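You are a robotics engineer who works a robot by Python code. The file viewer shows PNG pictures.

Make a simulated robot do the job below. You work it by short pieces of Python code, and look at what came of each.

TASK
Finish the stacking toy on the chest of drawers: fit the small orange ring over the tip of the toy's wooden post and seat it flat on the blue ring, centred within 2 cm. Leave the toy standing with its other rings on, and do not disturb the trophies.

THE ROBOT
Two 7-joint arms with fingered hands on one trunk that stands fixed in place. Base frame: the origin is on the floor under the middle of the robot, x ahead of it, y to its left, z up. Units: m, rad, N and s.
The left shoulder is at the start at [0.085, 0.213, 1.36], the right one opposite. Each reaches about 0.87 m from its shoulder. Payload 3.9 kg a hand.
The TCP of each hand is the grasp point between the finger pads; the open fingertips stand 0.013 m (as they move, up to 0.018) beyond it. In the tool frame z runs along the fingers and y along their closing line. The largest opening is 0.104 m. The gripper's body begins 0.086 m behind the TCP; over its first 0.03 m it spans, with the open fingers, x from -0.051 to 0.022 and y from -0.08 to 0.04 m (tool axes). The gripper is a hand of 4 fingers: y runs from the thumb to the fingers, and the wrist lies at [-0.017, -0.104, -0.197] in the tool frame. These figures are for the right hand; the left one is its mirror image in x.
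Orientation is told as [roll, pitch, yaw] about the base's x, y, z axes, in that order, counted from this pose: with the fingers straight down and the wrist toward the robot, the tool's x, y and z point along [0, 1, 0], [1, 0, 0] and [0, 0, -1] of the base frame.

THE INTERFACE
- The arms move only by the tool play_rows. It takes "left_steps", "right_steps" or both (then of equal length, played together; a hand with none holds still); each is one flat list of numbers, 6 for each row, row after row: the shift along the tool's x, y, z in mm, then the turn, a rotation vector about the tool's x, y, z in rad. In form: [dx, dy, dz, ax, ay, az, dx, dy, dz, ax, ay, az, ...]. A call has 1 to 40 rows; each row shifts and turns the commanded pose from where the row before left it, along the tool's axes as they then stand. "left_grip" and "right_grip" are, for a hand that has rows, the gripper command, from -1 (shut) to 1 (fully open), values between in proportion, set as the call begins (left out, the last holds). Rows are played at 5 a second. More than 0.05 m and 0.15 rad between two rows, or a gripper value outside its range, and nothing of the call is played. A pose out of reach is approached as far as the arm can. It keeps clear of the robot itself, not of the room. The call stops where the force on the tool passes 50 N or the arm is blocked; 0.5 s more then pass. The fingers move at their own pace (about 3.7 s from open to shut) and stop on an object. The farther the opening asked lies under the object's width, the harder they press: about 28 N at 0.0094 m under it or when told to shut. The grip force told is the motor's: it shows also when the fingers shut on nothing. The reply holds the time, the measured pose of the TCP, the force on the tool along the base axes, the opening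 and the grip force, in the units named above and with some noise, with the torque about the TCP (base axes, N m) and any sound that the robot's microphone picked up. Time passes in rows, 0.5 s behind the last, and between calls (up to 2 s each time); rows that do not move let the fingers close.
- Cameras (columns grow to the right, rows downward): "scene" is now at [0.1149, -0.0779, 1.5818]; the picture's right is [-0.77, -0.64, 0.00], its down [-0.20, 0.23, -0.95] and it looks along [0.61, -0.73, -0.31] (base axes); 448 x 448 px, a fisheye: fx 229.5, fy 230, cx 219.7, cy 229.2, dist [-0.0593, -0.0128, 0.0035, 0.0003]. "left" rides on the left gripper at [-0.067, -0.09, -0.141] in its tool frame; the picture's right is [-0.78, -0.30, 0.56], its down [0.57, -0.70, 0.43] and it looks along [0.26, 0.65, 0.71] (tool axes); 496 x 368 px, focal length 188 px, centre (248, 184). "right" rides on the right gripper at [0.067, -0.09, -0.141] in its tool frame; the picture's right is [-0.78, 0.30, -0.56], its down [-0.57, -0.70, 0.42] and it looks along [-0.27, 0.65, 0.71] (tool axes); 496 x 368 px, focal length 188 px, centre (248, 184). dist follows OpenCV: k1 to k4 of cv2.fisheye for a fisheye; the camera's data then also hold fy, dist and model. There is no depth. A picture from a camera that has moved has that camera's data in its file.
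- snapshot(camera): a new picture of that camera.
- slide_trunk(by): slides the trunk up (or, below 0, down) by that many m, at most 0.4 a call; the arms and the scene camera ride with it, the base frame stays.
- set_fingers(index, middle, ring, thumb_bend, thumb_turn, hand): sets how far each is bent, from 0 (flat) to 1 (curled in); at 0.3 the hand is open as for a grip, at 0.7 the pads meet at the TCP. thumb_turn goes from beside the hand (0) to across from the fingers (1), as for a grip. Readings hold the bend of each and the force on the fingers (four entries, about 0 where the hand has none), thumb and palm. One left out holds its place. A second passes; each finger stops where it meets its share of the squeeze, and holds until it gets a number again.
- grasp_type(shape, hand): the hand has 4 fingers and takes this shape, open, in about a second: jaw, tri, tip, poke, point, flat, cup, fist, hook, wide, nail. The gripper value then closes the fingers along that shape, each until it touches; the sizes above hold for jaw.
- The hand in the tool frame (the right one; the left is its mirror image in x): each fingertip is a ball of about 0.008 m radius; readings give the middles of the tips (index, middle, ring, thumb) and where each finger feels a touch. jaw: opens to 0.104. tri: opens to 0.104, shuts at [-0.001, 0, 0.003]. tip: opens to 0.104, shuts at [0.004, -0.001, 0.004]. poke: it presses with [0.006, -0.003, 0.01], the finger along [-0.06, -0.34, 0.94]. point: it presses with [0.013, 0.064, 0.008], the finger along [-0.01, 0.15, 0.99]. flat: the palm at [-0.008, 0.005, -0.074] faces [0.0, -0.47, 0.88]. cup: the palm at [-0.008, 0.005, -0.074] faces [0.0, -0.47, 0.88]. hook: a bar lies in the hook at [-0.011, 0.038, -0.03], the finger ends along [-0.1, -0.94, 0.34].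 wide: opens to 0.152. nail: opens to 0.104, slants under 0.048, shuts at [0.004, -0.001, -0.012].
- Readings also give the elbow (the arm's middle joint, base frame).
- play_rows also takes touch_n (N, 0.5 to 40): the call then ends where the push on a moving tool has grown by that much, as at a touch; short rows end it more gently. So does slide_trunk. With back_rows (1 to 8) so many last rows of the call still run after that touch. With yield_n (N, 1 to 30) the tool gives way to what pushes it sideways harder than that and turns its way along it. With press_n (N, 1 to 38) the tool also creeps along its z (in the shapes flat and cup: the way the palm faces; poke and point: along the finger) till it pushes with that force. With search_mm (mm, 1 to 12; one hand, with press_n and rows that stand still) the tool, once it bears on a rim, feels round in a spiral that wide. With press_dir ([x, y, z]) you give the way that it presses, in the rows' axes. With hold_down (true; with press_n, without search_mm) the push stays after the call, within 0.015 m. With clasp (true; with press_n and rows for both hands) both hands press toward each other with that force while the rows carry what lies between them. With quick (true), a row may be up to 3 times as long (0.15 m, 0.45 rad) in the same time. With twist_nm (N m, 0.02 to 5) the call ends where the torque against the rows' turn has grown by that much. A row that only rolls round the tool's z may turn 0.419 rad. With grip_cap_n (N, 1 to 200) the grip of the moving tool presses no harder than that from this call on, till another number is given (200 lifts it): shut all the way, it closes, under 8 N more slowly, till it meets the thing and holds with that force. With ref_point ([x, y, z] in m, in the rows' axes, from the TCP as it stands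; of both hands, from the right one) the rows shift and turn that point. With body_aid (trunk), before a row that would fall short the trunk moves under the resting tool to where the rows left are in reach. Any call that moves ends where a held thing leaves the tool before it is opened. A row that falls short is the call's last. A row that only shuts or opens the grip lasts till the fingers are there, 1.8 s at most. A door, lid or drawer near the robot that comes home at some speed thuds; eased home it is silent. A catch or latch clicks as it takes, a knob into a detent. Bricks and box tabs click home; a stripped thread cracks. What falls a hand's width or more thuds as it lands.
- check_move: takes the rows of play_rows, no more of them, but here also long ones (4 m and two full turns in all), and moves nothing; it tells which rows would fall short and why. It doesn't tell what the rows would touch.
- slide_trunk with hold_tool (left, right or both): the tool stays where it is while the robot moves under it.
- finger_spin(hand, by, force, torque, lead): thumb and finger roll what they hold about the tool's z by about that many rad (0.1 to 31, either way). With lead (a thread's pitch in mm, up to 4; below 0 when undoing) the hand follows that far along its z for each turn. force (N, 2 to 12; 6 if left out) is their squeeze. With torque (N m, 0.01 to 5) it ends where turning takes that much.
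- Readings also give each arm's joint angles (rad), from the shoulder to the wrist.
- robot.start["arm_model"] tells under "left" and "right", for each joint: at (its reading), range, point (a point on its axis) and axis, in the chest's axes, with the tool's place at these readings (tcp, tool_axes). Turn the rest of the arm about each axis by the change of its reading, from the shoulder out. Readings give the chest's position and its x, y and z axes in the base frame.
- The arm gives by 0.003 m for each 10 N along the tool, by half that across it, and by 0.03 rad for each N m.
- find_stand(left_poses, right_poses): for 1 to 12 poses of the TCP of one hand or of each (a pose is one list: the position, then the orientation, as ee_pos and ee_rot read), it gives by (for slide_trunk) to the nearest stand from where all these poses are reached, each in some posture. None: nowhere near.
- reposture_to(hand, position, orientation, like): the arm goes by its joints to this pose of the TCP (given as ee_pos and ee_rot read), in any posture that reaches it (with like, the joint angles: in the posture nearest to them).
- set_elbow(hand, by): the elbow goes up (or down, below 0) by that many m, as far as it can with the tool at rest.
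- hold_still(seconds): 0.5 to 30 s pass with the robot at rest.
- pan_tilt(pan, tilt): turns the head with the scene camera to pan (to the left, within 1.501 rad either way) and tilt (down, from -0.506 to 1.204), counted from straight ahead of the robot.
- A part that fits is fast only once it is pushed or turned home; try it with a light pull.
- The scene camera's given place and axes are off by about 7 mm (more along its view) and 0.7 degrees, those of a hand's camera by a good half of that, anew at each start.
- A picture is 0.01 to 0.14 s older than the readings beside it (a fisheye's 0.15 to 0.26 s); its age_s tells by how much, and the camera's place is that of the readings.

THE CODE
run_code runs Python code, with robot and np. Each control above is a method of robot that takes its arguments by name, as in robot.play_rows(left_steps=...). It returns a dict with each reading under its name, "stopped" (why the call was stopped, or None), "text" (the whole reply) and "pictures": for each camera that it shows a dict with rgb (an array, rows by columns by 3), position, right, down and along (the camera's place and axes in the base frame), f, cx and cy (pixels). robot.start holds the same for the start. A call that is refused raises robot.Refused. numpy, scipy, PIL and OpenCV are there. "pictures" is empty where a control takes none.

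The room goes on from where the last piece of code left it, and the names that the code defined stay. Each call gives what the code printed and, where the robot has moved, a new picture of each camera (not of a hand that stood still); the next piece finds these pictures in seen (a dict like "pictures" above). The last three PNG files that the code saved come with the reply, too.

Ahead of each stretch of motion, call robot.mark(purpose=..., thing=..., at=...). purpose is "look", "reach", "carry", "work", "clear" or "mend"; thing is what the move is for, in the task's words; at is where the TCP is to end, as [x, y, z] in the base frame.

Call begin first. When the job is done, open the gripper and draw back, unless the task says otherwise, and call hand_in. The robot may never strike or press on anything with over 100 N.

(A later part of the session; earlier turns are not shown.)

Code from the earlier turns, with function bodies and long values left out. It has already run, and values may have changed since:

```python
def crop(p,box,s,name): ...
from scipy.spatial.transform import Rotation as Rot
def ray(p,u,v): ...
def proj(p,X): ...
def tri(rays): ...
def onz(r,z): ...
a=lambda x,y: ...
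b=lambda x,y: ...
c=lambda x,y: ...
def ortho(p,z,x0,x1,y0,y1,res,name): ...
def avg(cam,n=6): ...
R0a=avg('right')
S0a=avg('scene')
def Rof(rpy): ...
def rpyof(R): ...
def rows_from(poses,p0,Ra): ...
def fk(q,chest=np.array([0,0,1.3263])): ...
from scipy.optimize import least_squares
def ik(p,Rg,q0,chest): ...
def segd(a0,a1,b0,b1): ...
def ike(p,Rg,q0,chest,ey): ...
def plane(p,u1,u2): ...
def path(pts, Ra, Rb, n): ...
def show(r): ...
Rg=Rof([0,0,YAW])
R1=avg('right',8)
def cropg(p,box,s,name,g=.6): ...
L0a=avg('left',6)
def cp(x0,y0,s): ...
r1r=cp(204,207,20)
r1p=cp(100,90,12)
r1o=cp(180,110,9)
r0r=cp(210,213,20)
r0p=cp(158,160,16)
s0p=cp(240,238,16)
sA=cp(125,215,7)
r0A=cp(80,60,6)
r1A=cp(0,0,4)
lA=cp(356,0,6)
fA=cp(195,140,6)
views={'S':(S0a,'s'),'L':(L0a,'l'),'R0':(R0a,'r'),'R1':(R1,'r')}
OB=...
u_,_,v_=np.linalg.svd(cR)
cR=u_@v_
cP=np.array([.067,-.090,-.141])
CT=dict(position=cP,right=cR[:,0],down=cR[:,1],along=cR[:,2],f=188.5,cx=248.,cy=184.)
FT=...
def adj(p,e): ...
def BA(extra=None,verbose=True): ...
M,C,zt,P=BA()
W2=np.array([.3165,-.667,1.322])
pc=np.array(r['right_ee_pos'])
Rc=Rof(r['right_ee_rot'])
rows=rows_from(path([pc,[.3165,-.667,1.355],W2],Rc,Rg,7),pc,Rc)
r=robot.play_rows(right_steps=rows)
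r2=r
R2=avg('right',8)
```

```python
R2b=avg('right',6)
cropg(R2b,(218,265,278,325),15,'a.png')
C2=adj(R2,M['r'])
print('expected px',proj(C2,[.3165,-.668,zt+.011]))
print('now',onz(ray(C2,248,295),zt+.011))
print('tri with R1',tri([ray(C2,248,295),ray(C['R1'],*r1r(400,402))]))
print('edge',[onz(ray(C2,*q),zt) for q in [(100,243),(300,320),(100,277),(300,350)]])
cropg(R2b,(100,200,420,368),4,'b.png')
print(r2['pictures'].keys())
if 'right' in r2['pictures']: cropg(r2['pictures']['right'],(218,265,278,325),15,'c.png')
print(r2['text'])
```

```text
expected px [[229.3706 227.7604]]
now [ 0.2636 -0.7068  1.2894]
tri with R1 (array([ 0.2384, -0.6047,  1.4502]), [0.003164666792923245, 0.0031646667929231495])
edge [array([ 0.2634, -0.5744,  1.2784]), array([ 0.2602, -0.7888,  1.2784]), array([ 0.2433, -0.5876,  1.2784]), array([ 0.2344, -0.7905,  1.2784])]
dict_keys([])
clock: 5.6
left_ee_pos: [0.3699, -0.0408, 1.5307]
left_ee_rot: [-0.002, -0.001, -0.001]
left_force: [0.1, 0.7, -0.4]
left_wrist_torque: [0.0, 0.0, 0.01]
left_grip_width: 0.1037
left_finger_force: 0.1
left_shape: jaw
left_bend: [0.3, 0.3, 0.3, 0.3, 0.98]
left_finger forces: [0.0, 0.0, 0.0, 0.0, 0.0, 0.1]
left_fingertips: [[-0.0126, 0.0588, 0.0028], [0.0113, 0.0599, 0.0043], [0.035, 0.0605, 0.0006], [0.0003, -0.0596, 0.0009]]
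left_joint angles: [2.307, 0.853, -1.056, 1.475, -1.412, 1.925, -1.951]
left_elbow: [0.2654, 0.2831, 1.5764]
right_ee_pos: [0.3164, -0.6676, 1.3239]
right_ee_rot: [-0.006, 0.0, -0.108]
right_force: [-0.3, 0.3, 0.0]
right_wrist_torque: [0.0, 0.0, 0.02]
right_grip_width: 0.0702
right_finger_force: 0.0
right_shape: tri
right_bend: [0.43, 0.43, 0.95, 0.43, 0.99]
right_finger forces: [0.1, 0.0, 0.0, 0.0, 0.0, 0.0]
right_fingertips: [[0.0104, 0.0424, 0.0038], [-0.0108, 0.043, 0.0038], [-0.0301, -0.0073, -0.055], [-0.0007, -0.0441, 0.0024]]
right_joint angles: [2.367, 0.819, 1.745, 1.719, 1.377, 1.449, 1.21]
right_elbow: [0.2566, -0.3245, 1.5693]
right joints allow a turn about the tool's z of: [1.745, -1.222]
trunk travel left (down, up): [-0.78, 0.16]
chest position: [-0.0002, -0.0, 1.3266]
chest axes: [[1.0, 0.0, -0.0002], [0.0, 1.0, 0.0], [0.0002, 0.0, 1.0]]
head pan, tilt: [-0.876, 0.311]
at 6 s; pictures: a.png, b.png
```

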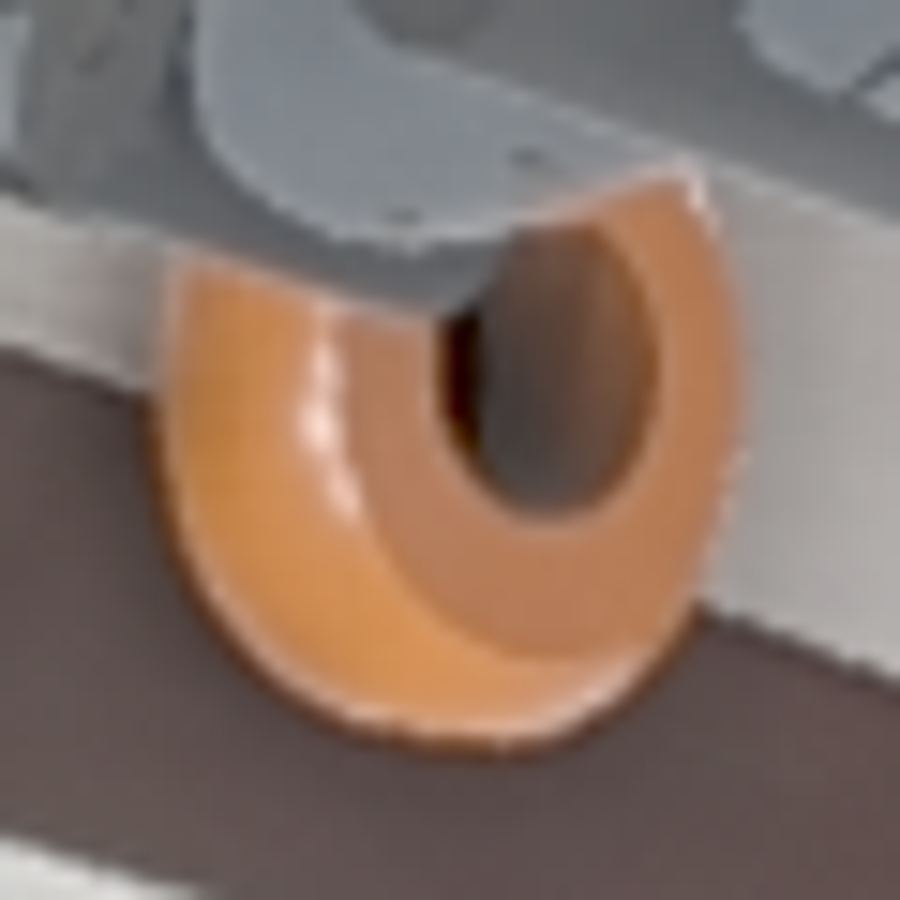

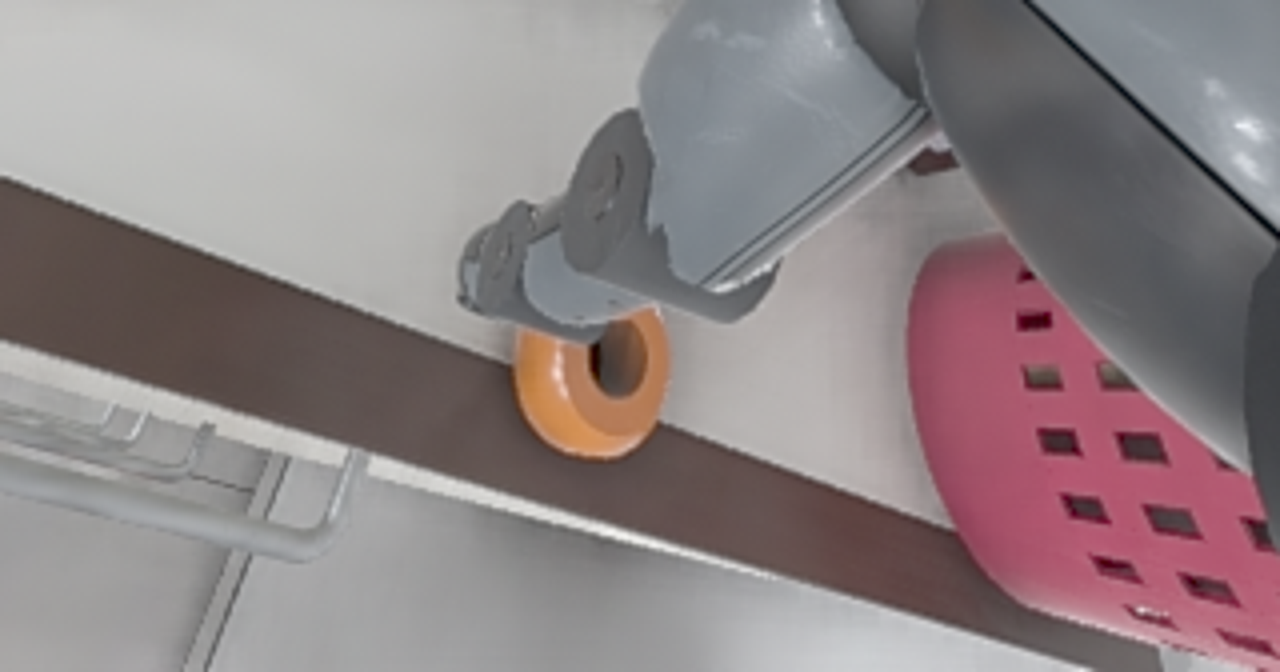

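```python
print('change between pictures',np.abs(R2['rgb'][275:320,225:272]-R2b['rgb'][275:320,225:272]).mean())
views['R2']=(R2,'r');q4=cp(0,0,4)
for k,uv in {'post':(397,108),'blue':(397,244),'T_rl':(790,178),'lab1':(827,122),'lab2':(848,70),'T_o1':(727,395),'T_o2':(803,537),'o3':(948,503)}.items(): OB[k]['R2']=q4(*uv)
OB['rtb']={'R1':r1A(1106,344),'R2':q4(1157,223)}
OB['T_rb']={'R1':r1A(1009,461),'R2':q4(1032,381)}
OB['o4']={'R1':r1o(105,90),'R2':q4(741,366)}
M,C,zt,P=BA()
r2r=cp(218,265,15)
def circ(cam,pts,z):
    Q=np.array([onz(ray(cam,*p),z)[:2] for p in pts])
    s=least_squares(lambda x:np.linalg.norm(Q-x[:2],axis=1)-x[2],np.r_[Q.mean(0),.01]);return s.x,np.abs(s.fun).max().round(5)
hole2=[r2r(*p) for p in [(436,340),(440,410),(470,480),(540,523),(610,500),(652,430),(660,360),(642,280),(600,225)]]
flat2=[r2r(*p) for p in [(345,340),(348,430),(385,540),(450,620),(540,660),(620,650)]]
hole1=[r1r(*p) for p in [(465,238),(400,260),(360,340),(385,420),(480,480),(550,452),(583,375),(555,290)]]
for h in [.018,.021,.024]:
    print(h,circ(C['R2'],hole2,zt+h),circ(C['R2'],flat2,zt+h),circ(C['R1'],hole1,zt+h),onz(ray(C['R1'],*r1r(400,402)),zt+h/2))
# silhouette fit
from scipy.spatial import ConvexHull
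def ringpts(c,Rr,rf,h,Rm=np.eye(3)):
    th=np.linspace(0,2*np.pi,90,endpoint=False);out=[]
    for s in np.linspace(-1,1,15):
        rr=Rr-(Rr-rf)*s*s
        out.append(np.stack([rr*np.cos(th),rr*np.sin(th),np.full(90,s*h/2)],1))
    return np.concatenate(out)@Rm.T+c
def sild(cam,X,pts):
    H=ConvexHull(proj(cam,X)).equations
    return (np.array(pts)@H[:,:2].T+H[:,2]).max(1)
def cpts(c,rr,Rm=np.eye(3),dz=0):
    th=np.linspace(0,2*np.pi,90,endpoint=False);return np.stack([rr*np.cos(th),rr*np.sin(th),0*th+dz],1)@Rm.T+c
sil2=[r2r(*p) for p in [(172,280),(158,400),(180,540),(250,660),(350,725),(470,752),(590,728),(680,640),(735,510),(752,380),(730,260)]]
sil1=[r1r(*p) for p in [(400,108),(205,190),(118,390),(190,600),(400,700),(600,620),(684,430),(610,195)]]
def f(x):
    c2=np.r_[x[:2],zt+x[6]/2];c1=np.r_[x[2:4],zt+x[6]/2];Rm=Rot.from_rotvec([x[8],x[9],0]).as_matrix()
    return np.r_[sild(C['R2'],ringpts(c2,*x[4:7],Rm),sil2),sild(C['R1'],ringpts(c1,*x[4:7]),sil1),sild(C['R2'],cpts(c2,x[7],Rm,x[6]/2),hole2),sild(C['R2'],cpts(c2,x[5],Rm,x[6]/2),flat2),sild(C['R1'],cpts(c1,x[7],dz=x[6]/2),hole1)]
s=least_squares(f,[.2636,-.7068,.3165,-.668,.02,.016,.021,.008,0,0],x_scale=[.001]*8+[.05]*2);print(s.x,np.abs(s.fun).max());RF=s.x
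```

```text
change between pictures 3.9519109535066983
cost 20.308212801959748 z 1.27785174774233 0.003038884259431068
{'s': array([-0.0026, -0.0028,  0.006 , -0.0096, -0.006 ,  0.0018]), 'l': array([-0.001 ,  0.0016, -0.0023,  0.0011,  0.0022,  0.0025]), 'r': array([ 0.0028,  0.0015,  0.004 , -0.0033, -0.0032, -0.0005])} [0.0012 0.0011 0.0031 0.0028 0.0034 0.0036]
post [ 0.3489 -0.5195  1.3762] [0.0024 0.0015 0.0026] {'R0': [-0.1, 0.3], 'R1': [-0.1, -0.2], 'S': [-0.1, -0.3], 'R2': [0.0, 0.1]}
blue [ 0.3488 -0.5194  1.3547] [0.0024 0.0015 0.0027] {'R0': [0.2, 0.0], 'R1': [-0.1, -0.0], 'S': [0.0, 0.1], 'R2': [0.0, -0.0]}
T_yl [ 0.4705 -0.3125  1.2784] [0.0029 0.0017 0.0031] {'S': [-0.4, -0.5], 'L': [0.1, 0.3], 'R0': [-0.3, -0.8], 'R1': [-0.0, 0.8]}
T_yr [ 0.4272 -0.364   1.2778] [0.0027 0.0017 0.003 ] {'S': [0.6, 0.2], 'L': [-0.1, 0.3], 'R0': [0.1, 0.5], 'R1': [0.2, -0.6]}
T_yb [ 0.4567 -0.3894  1.2778] [0.003  0.0018 0.0031] {'R0': [0.1, 0.2], 'R1': [-0.0, -0.2]}
disc [ 0.4578 -0.3452  1.3911] [0.0028 0.0017 0.0028] {'S': [-0.1, -0.2], 'L': [-0.1, -0.2], 'R0': [-0.3, 0.4]}
T_rl [ 0.6076 -0.5125  1.2773] [0.0036 0.0018 0.0031] {'S': [-0.1, -0.2], 'L': [0.3, 0.1], 'R0': [-0.2, -0.0], 'R1': [0.1, 0.0], 'R2': [0.1, -0.4]}
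rtl [ 0.6067 -0.5137  1.3657] [0.0038 0.0018 0.003 ] {'S': [-0.0, -0.0], 'R0': [-0.1, -0.0], 'R1': [0.1, 0.0]}
lab1 [ 0.5968 -0.5198  1.31  ] [0.0035 0.0018 0.0029] {'S': [0.0, 0.2], 'L': [-0.2, -0.5], 'R0': [-0.0, 0.2], 'R1': [-0.0, 0.2], 'R2': [-0.2, -0.1]}
lab2 [ 0.5976 -0.5205  1.3303] [0.0034 0.0018 0.0028] {'S': [-0.0, 0.4], 'L': [0.1, 0.2], 'R0': [0.1, 0.2], 'R1': [-0.1, -0.2], 'R2': [0.4, -0.1]}
T_o1 [ 0.459  -0.5515  1.2781] [0.0029 0.0016 0.0031] {'S': [0.1, 0.6], 'R0': [-0.4, -0.3], 'R1': [0.2, 0.1], 'R2': [0.1, 0.0]}
T_o2 [ 0.4221 -0.596   1.2779] [0.0029 0.0017 0.0031] {'R0': [-0.4, 0.0], 'R1': [0.0, -0.3], 'R2': [0.1, 0.2]}
o3 [ 0.4644 -0.6321  1.2917] [0.0059 0.0021 0.0052] {'R0': [0.2, 0.1], 'R1': [-0.2, -0.1], 'R2': [0.1, 0.1]}
T_fr [ 0.3983 -0.6946  1.2779] [0.003  0.0022 0.0031] {'R0': [-0.2, -0.1], 'R1': [0.1, 0.1]}
T_c [ 0.2626 -0.3054  1.2777] [0.0024 0.0018 0.0031] {'R0': [-0.1, -0.0], 'S': [-0.0, -0.1]}
hole [ 0.3156 -0.6668  1.3012] [0.0055 0.0044 0.0104] {'R0': [0.1, -0.3], 'R1': [-0.1, 0.1]}
rtb [ 0.6049 -0.6491  1.365 ] [0.0097 0.0024 0.004 ] {'R1': [0.0, 0.0], 'R2': [-0.0, -0.0]}
T_rb [ 0.6052 -0.6491  1.2778] [0.0043 0.0022 0.0031] {'R1': [-0.1, 0.1], 'R2': [0.1, -0.1]}
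o4 [ 0.4643 -0.5509  1.2871] [0.0075 0.002  0.0064] {'R1': [0.1, -0.0], 'R2': [-0.1, 0.0]}
[array([0.9, 0.7]), array([ 0.3, -0.1]), array([-0.1, -0.3]), array([0.7, 0.3])]
0.018 (array([ 0.2698, -0.7094,  0.0088]), np.float64(0.0001)) (array([ 0.2701, -0.71  ,  0.0161]), np.float64(9e-05)) (array([ 0.3186, -0.6691,  0.0086]), np.float64(0.00019)) [ 0.3174 -0.6683  1.2869]
0.021 (array([ 0.2691, -0.7073,  0.0087]), np.float64(0.0001)) (array([ 0.2695, -0.7079,  0.0158]), np.float64(9e-05)) (array([ 0.3171, -0.6679,  0.0085]), np.float64(0.00018)) [ 0.3167 -0.6678  1.2884]
0.024 (array([ 0.2685, -0.7053,  0.0085]), np.float64(0.0001)) (array([ 0.2688, -0.7059,  0.0156]), np.float64(8e-05)) (array([ 0.3156, -0.6667,  0.0083]), np.float64(0.00018)) [ 0.316  -0.6672  1.2899]
[ 0.269  -0.7079  0.3173 -0.6682  0.0208  0.0155  0.0207  0.0086 -0.0176
  0.018 ] 0.5623275857570249
at 6 s; pictures: none, as the robot has not moved
```

```python
W3=np.array([.269,-.707,1.309])
pc=np.array(r['right_ee_pos']);Rc=Rof(r['right_ee_rot'])
ps=path([pc,[.29,-.69,1.335],[.269,-.707,1.335],W3],Rc,Rg,8)
rows=rows_from(ps,pc,Rc)
ck=robot.check_move(right_steps=rows);print(ck['text'])
assert 'every row is in reach' in ck['text']
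robot.mark(purpose='reach',thing='small orange ring',at=[.269,-.707,1.292])
r=robot.play_rows(right_steps=rows);show(r);r3=r
R3=avg('right',8)
cropg(R3,(200,170,290,280),9,'a.png');cropg(R3,(0,0,310,200),4,'b.png')
print(proj(adj(R3,M['r']),[[.269,-.7079,zt+.0105],[.269,-.7079,zt+.021]]))
```

```text
every row is in reach
right fingertips at the last pose, as now bent (base frame): [[0.312, -0.7, 1.304], [0.31, -0.722, 1.304], [0.258, -0.736, 1.362], [0.225, -0.702, 1.305]]
clock: 7.7
right_ee_pos: [0.268, -0.7072, 1.3086]
right_ee_rot: [-0.006, 0.001, -0.096]
right_force: [0.4, 0.5, -1.2]
right_wrist_torque: [-0.01, 0.01, 0.0]
right_grip_width: 0.0702
right_finger_force: 0.1
right_shape: tri
right_bend: [0.43, 0.43, 0.95, 0.43, 0.99]
right_finger forces: [0.0, 0.1, 0.0, 0.0, 0.1, 0.1]
right_fingertips: [[0.0104, 0.0424, 0.0038], [-0.0108, 0.043, 0.0038], [-0.0301, -0.0073, -0.055], [-0.0007, -0.0441, 0.0024]]
right_joint angles: [2.36, 0.997, 1.702, 1.593, 1.356, 1.487, 1.14]
right_elbow: [0.2308, -0.3683, 1.5543]
right joints allow a turn about the tool's z of: [1.745, -1.047]
trunk travel left (down, up): [-0.78, 0.16]
chest position: [-0.0004, -0.0001, 1.3266]
chest axes: [[1.0, 0.0, -0.0001], [0.0, 1.0, 0.0001], [0.0001, -0.0001, 1.0]]
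head pan, tilt: [-0.876, 0.311]
[[235.7752 225.0643]
 [241.3881 222.1953]]
at 8 s; pictures: scene, right, a.png, b.png
```

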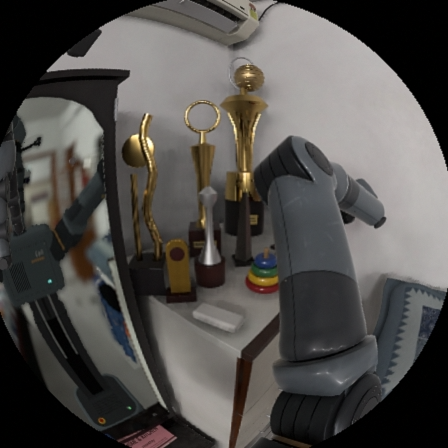

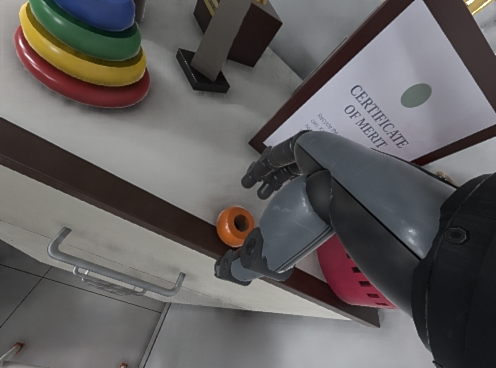

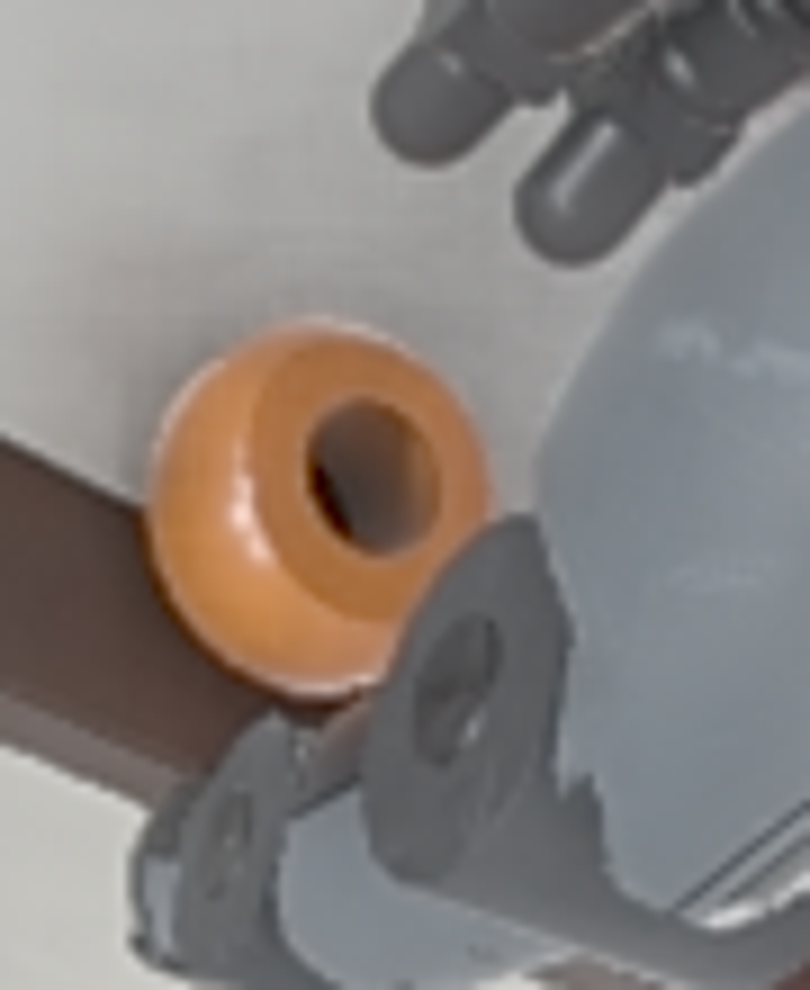

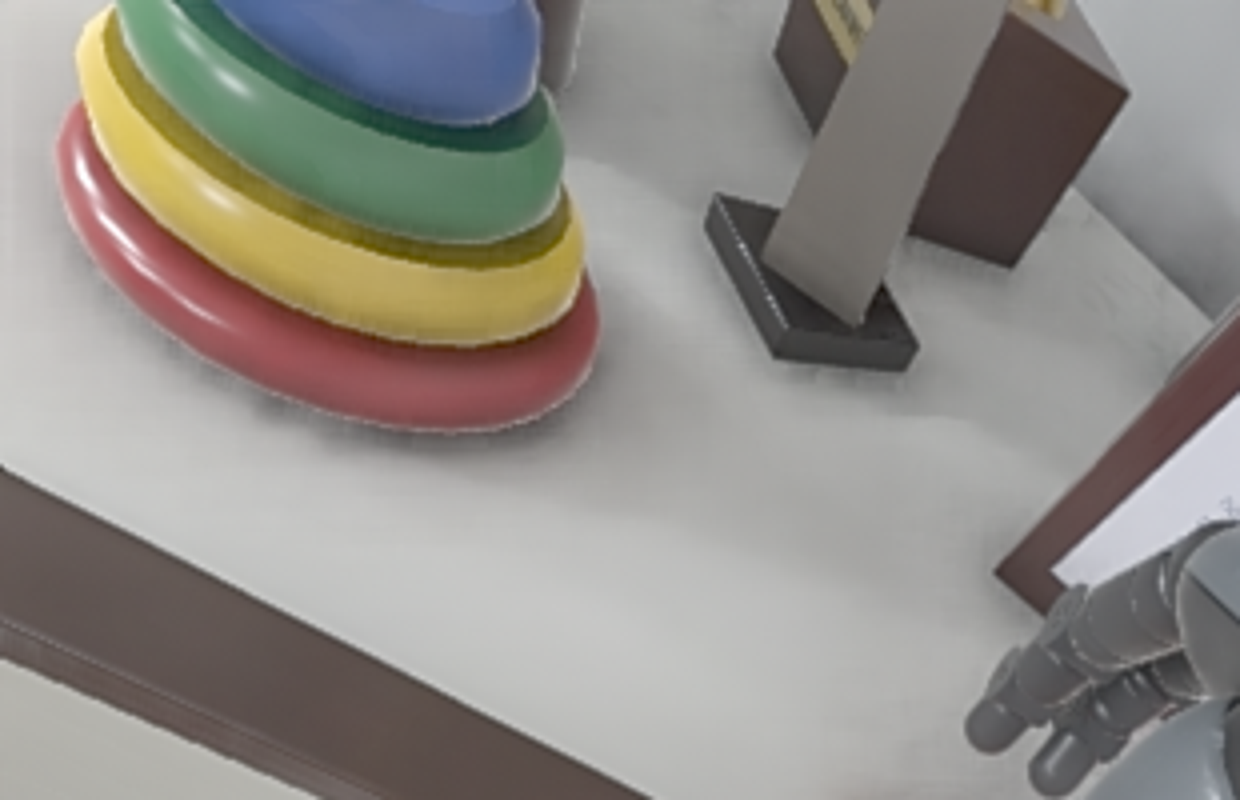

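```python
views['R3']=(R3,'r');r3r=cp(200,170,9)
for k,uv in {'T_rl':(772,53),'T_o1':(702,227),'T_o2':(772,361),'o3':(920,346),'o4':(716,191),'rtb':(1130,94),'T_rb':(1013,270),'T_fr':(992,573)}.items(): OB[k]['R3']=q4(*uv)
h2=proj(C['R2'],np.r_[circ(C['R2'],hole2,zt+.021)[0][:2],zt+.021])[0]
OB['hole2']={'R2':tuple(h2),'R3':r3r(374,476)}
M,C,zt,P=BA(verbose=False);print(P['hole2'],P['post'],P['blue'])
G=np.array([P['hole2'][0],P['hole2'][1]+.0005,zt+.0135]);print(G)
pc=np.array(r['right_ee_pos']);Rc=Rof(r['right_ee_rot'])
rows=rows_from(path([pc,G],Rc,Rg,6),pc,Rc)
robot.mark(purpose='reach',thing='small orange ring',at=G.tolist())
r=robot.play_rows(right_steps=rows,touch_n=3,right_grip=0.2);show(r);r4=r
R4=avg('right',6)
cropg(R4,(200,170,290,280),9,'a.png')
print(proj(adj(R4,M['r']),P['hole2']))
```

```text
cost 21.96197068811908 z 1.2775810132377596 0.0028332223181154826
{'s': array([-0.0026, -0.0028,  0.0059, -0.0098, -0.006 ,  0.0014]), 'l': array([-0.001 ,  0.0016, -0.0022,  0.0009,  0.0022,  0.0026]), 'r': array([ 0.0028,  0.0014,  0.0041, -0.0037, -0.0031, -0.0009])} [0.0012 0.0011 0.0031 0.0027 0.0033 0.0034]
[array([0.9, 0.7]), array([ 0.3, -0.1]), array([-0.1, -0.3]), array([0.7, 0.3])]
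[ 0.2697 -0.7092  1.2965] [ 0.3489 -0.5195  1.3761] [ 0.3488 -0.5195  1.3546]
[ 0.2697 -0.7087  1.2911]
clock: 9.4
right_ee_pos: [0.2713, -0.7075, 1.291]
right_ee_rot: [0.007, 0.001, -0.096]
right_force: [-0.3, 0.4, -0.2]
right_wrist_torque: [0.02, 0.04, 0.01]
right_grip_width: 0.0623
right_finger_force: 0.0
right_shape: tri
right_bend: [0.46, 0.46, 0.95, 0.46, 0.99]
right_finger forces: [0.1, 0.0, 0.0, 0.0, 0.0, 0.1]
right_fingertips: [[0.0097, 0.0388, 0.0044], [-0.0114, 0.0393, 0.0048], [-0.0301, -0.0073, -0.055], [-0.0009, -0.0404, 0.0033]]
right_joint angles: [2.344, 1.014, 1.742, 1.602, 1.363, 1.463, 1.127]
right_elbow: [0.2284, -0.3764, 1.5504]
right joints allow a turn about the tool's z of: [1.745, -1.222]
trunk travel left (down, up): [-0.78, 0.16]
chest position: [-0.0003, -0.0001, 1.3266]
chest axes: [[1.0, 0.0, -0.0001], [0.0, 1.0, 0.0002], [0.0001, -0.0002, 1.0]]
head pan, tilt: [-0.876, 0.311]
[[250.1566 218.9865]]
at 9 s; pictures: scene, right, a.png
```

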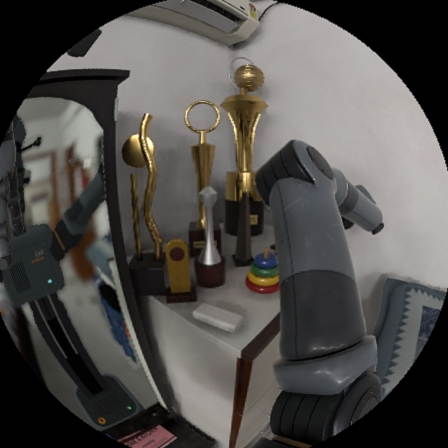

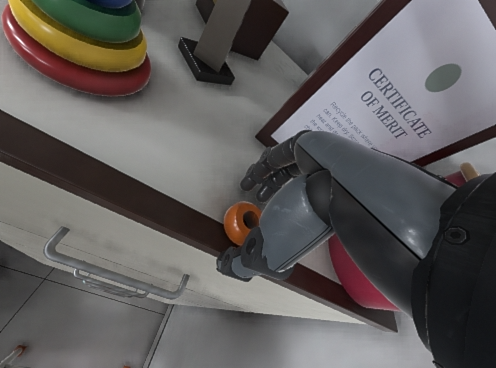

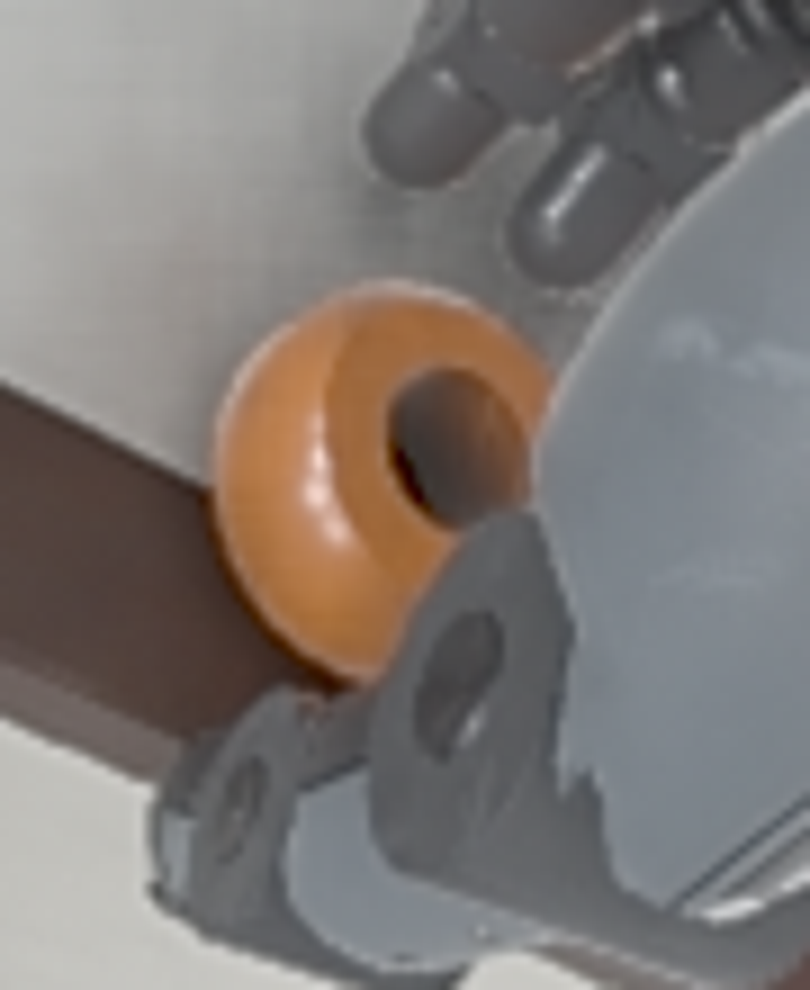

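```python
robot.mark(purpose='reach',thing='small orange ring',at=r['right_ee_pos'])
r=robot.play_rows(right_steps=[0.]*12,right_grip=-1,grip_cap_n=10);show(r);r5=r
R5=avg('right',6)
cropg(R5,(200,170,290,280),9,'a.png')
```

```text
clock: 11.7
right_ee_pos: [0.2711, -0.7077, 1.291]
right_ee_rot: [0.007, 0.001, -0.096]
right_force: [1.1, -0.5, 0.4]
right_mean force: [0.1, 0.02, 0.02]
right_wrist_torque: [0.02, 0.01, 0.03]
right_grip_width: 0.0284
right_finger_force: 7.9
right_shape: tri
right_bend: [0.61, 0.59, 0.99, 0.59, 1.0]
right_finger forces: [3.1, 4.5, 0.0, 0.0, 7.2, 0.1]
right_fingertips: [[0.0093, 0.0202, 0.0038], [-0.0109, 0.0219, 0.0038], [-0.0299, -0.0068, -0.0601], [-0.0001, -0.0259, 0.0033]]
right_touch: [[0.0067, 0.0145, 0.0047], [-0.0099, 0.016, 0.0042], -, [-0.0025, -0.0196, 0.003]]
right_joint angles: [2.344, 1.016, 1.742, 1.6, 1.363, 1.464, 1.129]
right_elbow: [0.2284, -0.3764, 1.5504]
right joints allow a turn about the tool's z of: [1.745, -1.222]
trunk travel left (down, up): [-0.78, 0.16]
chest position: [-0.0003, -0.0001, 1.3266]
chest axes: [[1.0, 0.0, -0.0001], [0.0, 1.0, 0.0001], [0.0001, -0.0001, 1.0]]
head pan, tilt: [-0.876, 0.311]
at 12 s; pictures: scene, right, a.png
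```

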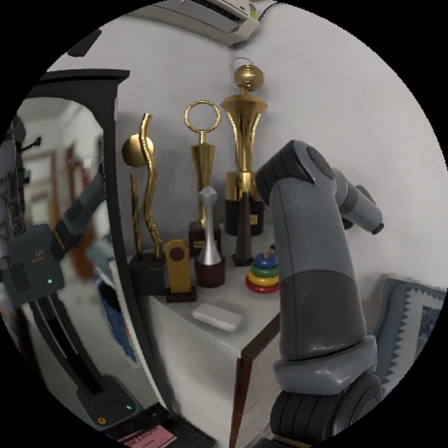

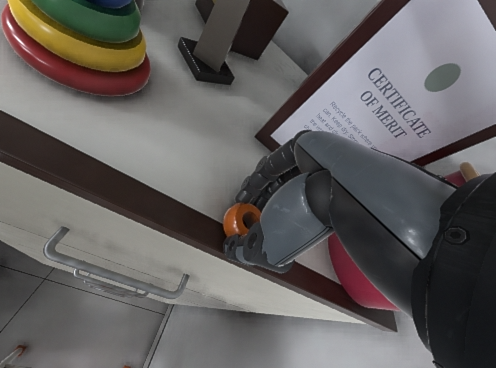

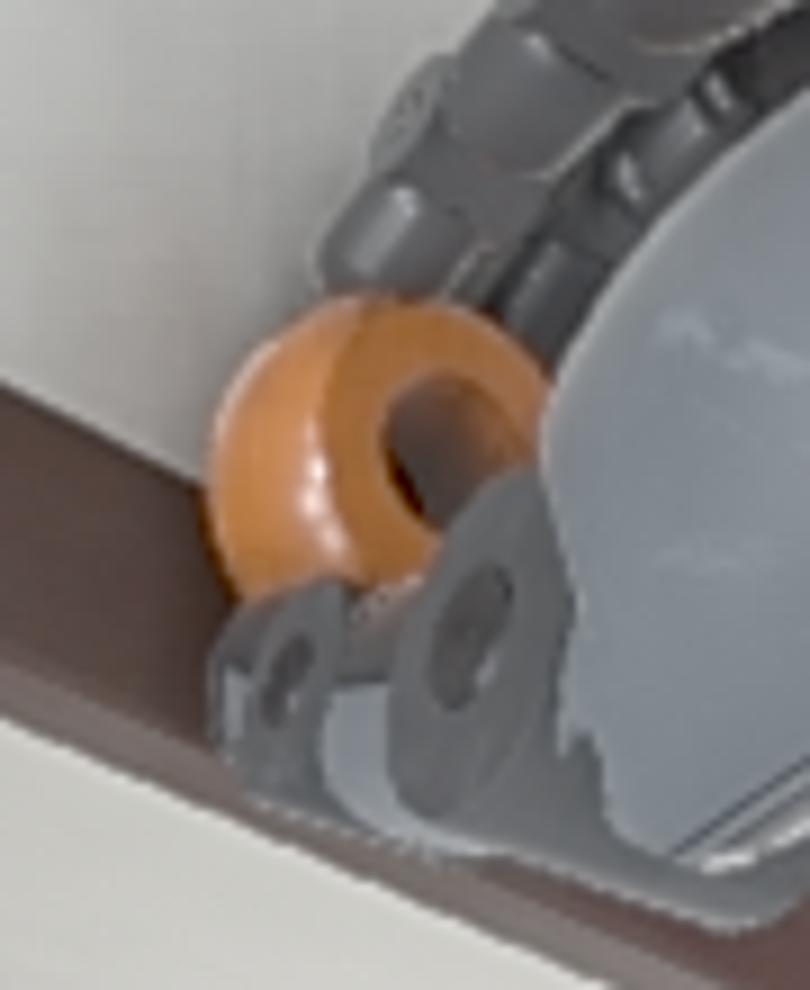

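```python
ct=adj(CT,M['r'])
for z in [-.004,-.0055,-.007]: print(onz(ray(ct,*r3r(458,456)),z))
off=np.array([-.002,-.0018,0])
H=np.array([P['post'][0],P['post'][1],1.408])-Rg@off;print(H)
pc=np.array(r['right_ee_pos']);Rc=Rof(r['right_ee_rot'])
ps=path([pc,pc+[0,0,.10],[.28,-.68,1.44],[H[0]-.005,H[1]-.01,1.445],H],Rc,Rg,18)
print(np.array([p for p,_ in ps]))
ck=robot.check_move(right_steps=rows_from(ps+[(H-[0,0,.042],Rg),(H+[0,0,.02],Rg)],pc,Rc));print(ck['text'])
assert 'every row is in reach' in ck['text']
robot.mark(purpose='carry',thing='small orange ring',at=H.tolist())
r=robot.play_rows(right_steps=rows_from(ps,pc,Rc));show(r);r6=r
R6=avg('right',8)
cropg(R6,(170,170,290,290),8,'a.png');cropg(R6,(0,0,496,368),2,'b.png')
```

```text
[-0.0034 -0.0001 -0.004 ]
[-0.0027 -0.0011 -0.0055]
[-0.002 -0.002 -0.007]
[ 0.3509 -0.5177  1.408 ]
[[ 0.2711 -0.7077  1.294 ]
 [ 0.2712 -0.7075  1.3028]
 [ 0.2714 -0.7068  1.3164]
 [ 0.2721 -0.7049  1.3336]
 [ 0.2737 -0.7006  1.3528]
 [ 0.2768 -0.6927  1.3723]
 [ 0.2818 -0.6802  1.3904]
 [ 0.289  -0.6626  1.4059]
 [ 0.2981 -0.6404  1.4177]
 [ 0.3087 -0.6153  1.4254]
 [ 0.3196 -0.5895  1.4291]
 [ 0.3298 -0.5658  1.4291]
 [ 0.3382 -0.5464  1.4263]
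 [ 0.3443 -0.5324  1.4219]
 [ 0.3481 -0.5239  1.4168]
 [ 0.35   -0.5197  1.4122]
 [ 0.3507 -0.5181  1.4091]
 [ 0.3509 -0.5177  1.408 ]]
every row is in reach
right fingertips at the last pose, as now bent (base frame): [[0.372, -0.511, 1.424], [0.371, -0.531, 1.424], [0.341, -0.547, 1.488], [0.325, -0.515, 1.424]]
clock: 15.6
right_ee_pos: [0.3504, -0.5183, 1.4065]
right_ee_rot: [0.001, -0.001, -0.107]
right_force: [-0.6, 0.9, 0.0]
right_wrist_torque: [0.01, -0.02, 0.03]
right_grip_width: 0.0273
right_finger_force: 10.1
right_shape: tri
right_bend: [0.61, 0.59, 1.0, 0.6, 1.0]
right_finger forces: [4.2, 5.8, 0.0, 0.0, 9.7, 0.1]
right_fingertips: [[0.0093, 0.0202, 0.0038], [-0.0109, 0.0219, 0.0038], [-0.0303, -0.0041, -0.0646], [0.0007, -0.0255, 0.0035]]
right_touch: [[0.0058, 0.0147, 0.0042], [-0.0093, 0.0158, 0.0034], -, [-0.0007, -0.0197, 0.0037]]
right_joint angles: [2.428, 0.288, 1.614, 2.066, 1.332, 1.599, 1.374]
right_elbow: [0.276, -0.1739, 1.5765]
right joints allow a turn about the tool's z of: [0.0, -1.745]
trunk travel left (down, up): [-0.78, 0.16]
chest position: [-0.0004, -0.0002, 1.3267]
chest axes: [[1.0, 0.0, -0.0001], [0.0, 1.0, 0.0002], [0.0001, -0.0002, 1.0]]
head pan, tilt: [-0.876, 0.311]
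at 16 s; pictures: scene, right, a.png, b.png
```

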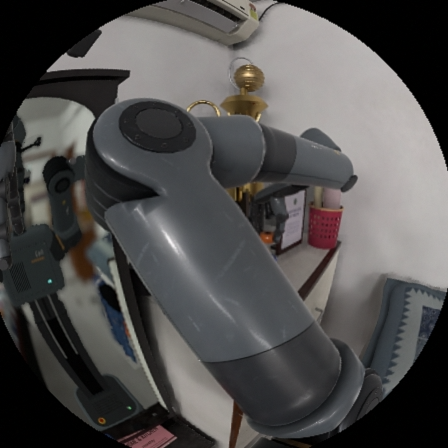

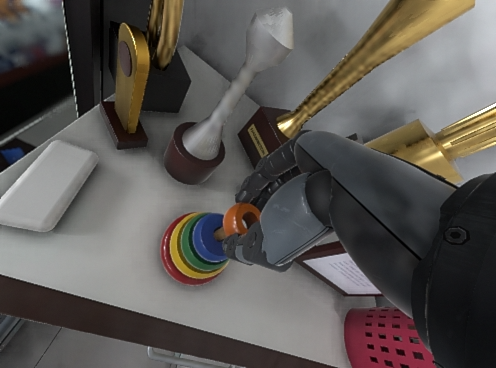

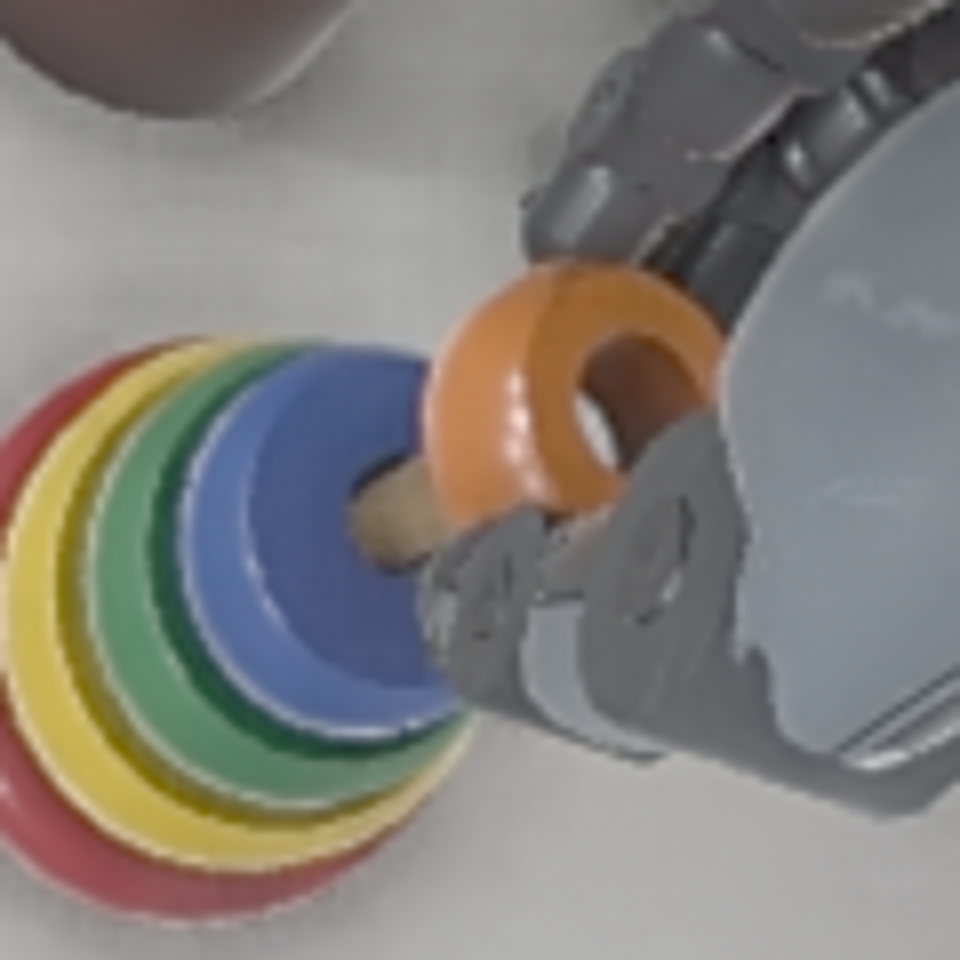

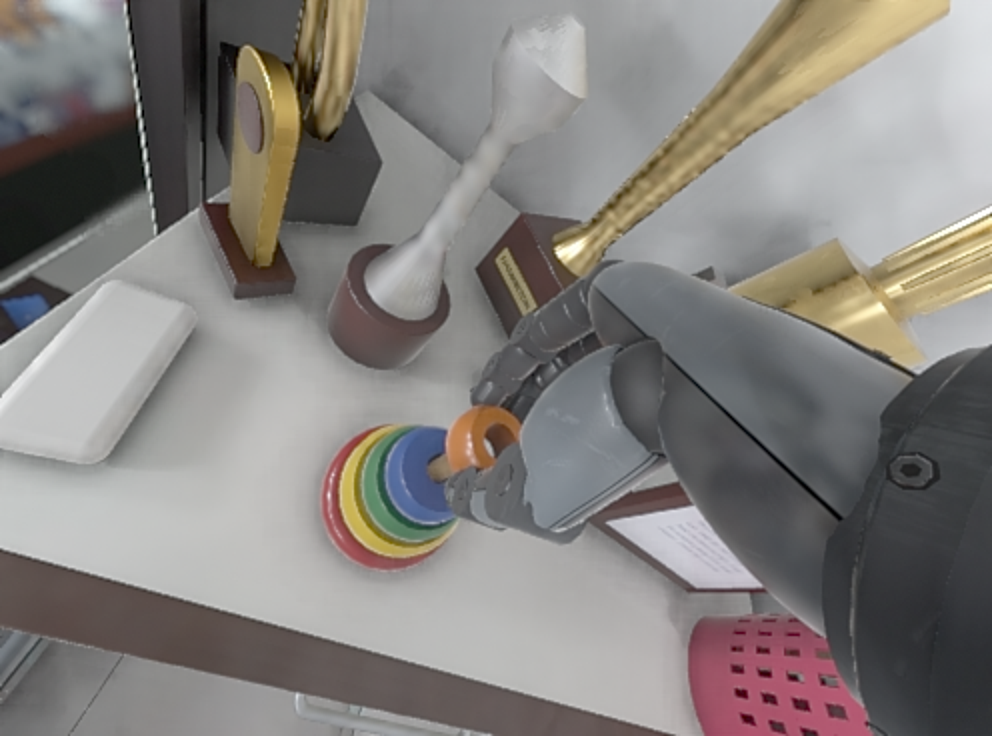

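```python
cropg(R6,(90,80,290,190),6,'a.png');cropg(R6,(190,195,270,270),13,'b.png')
S6=avg('scene',6);cropg(S6,(240,200,300,265),14,'c.png')
C6=adj(R6,M['r']);print(proj(C6,[P['blue'],P['post']]),cp(170,170,8)(402,514))
```

```text
[[220.9502 235.8787]
 [230.4844 231.0529]] (220.25, 234.25)
at 16 s; pictures: a.png, b.png, c.png
```

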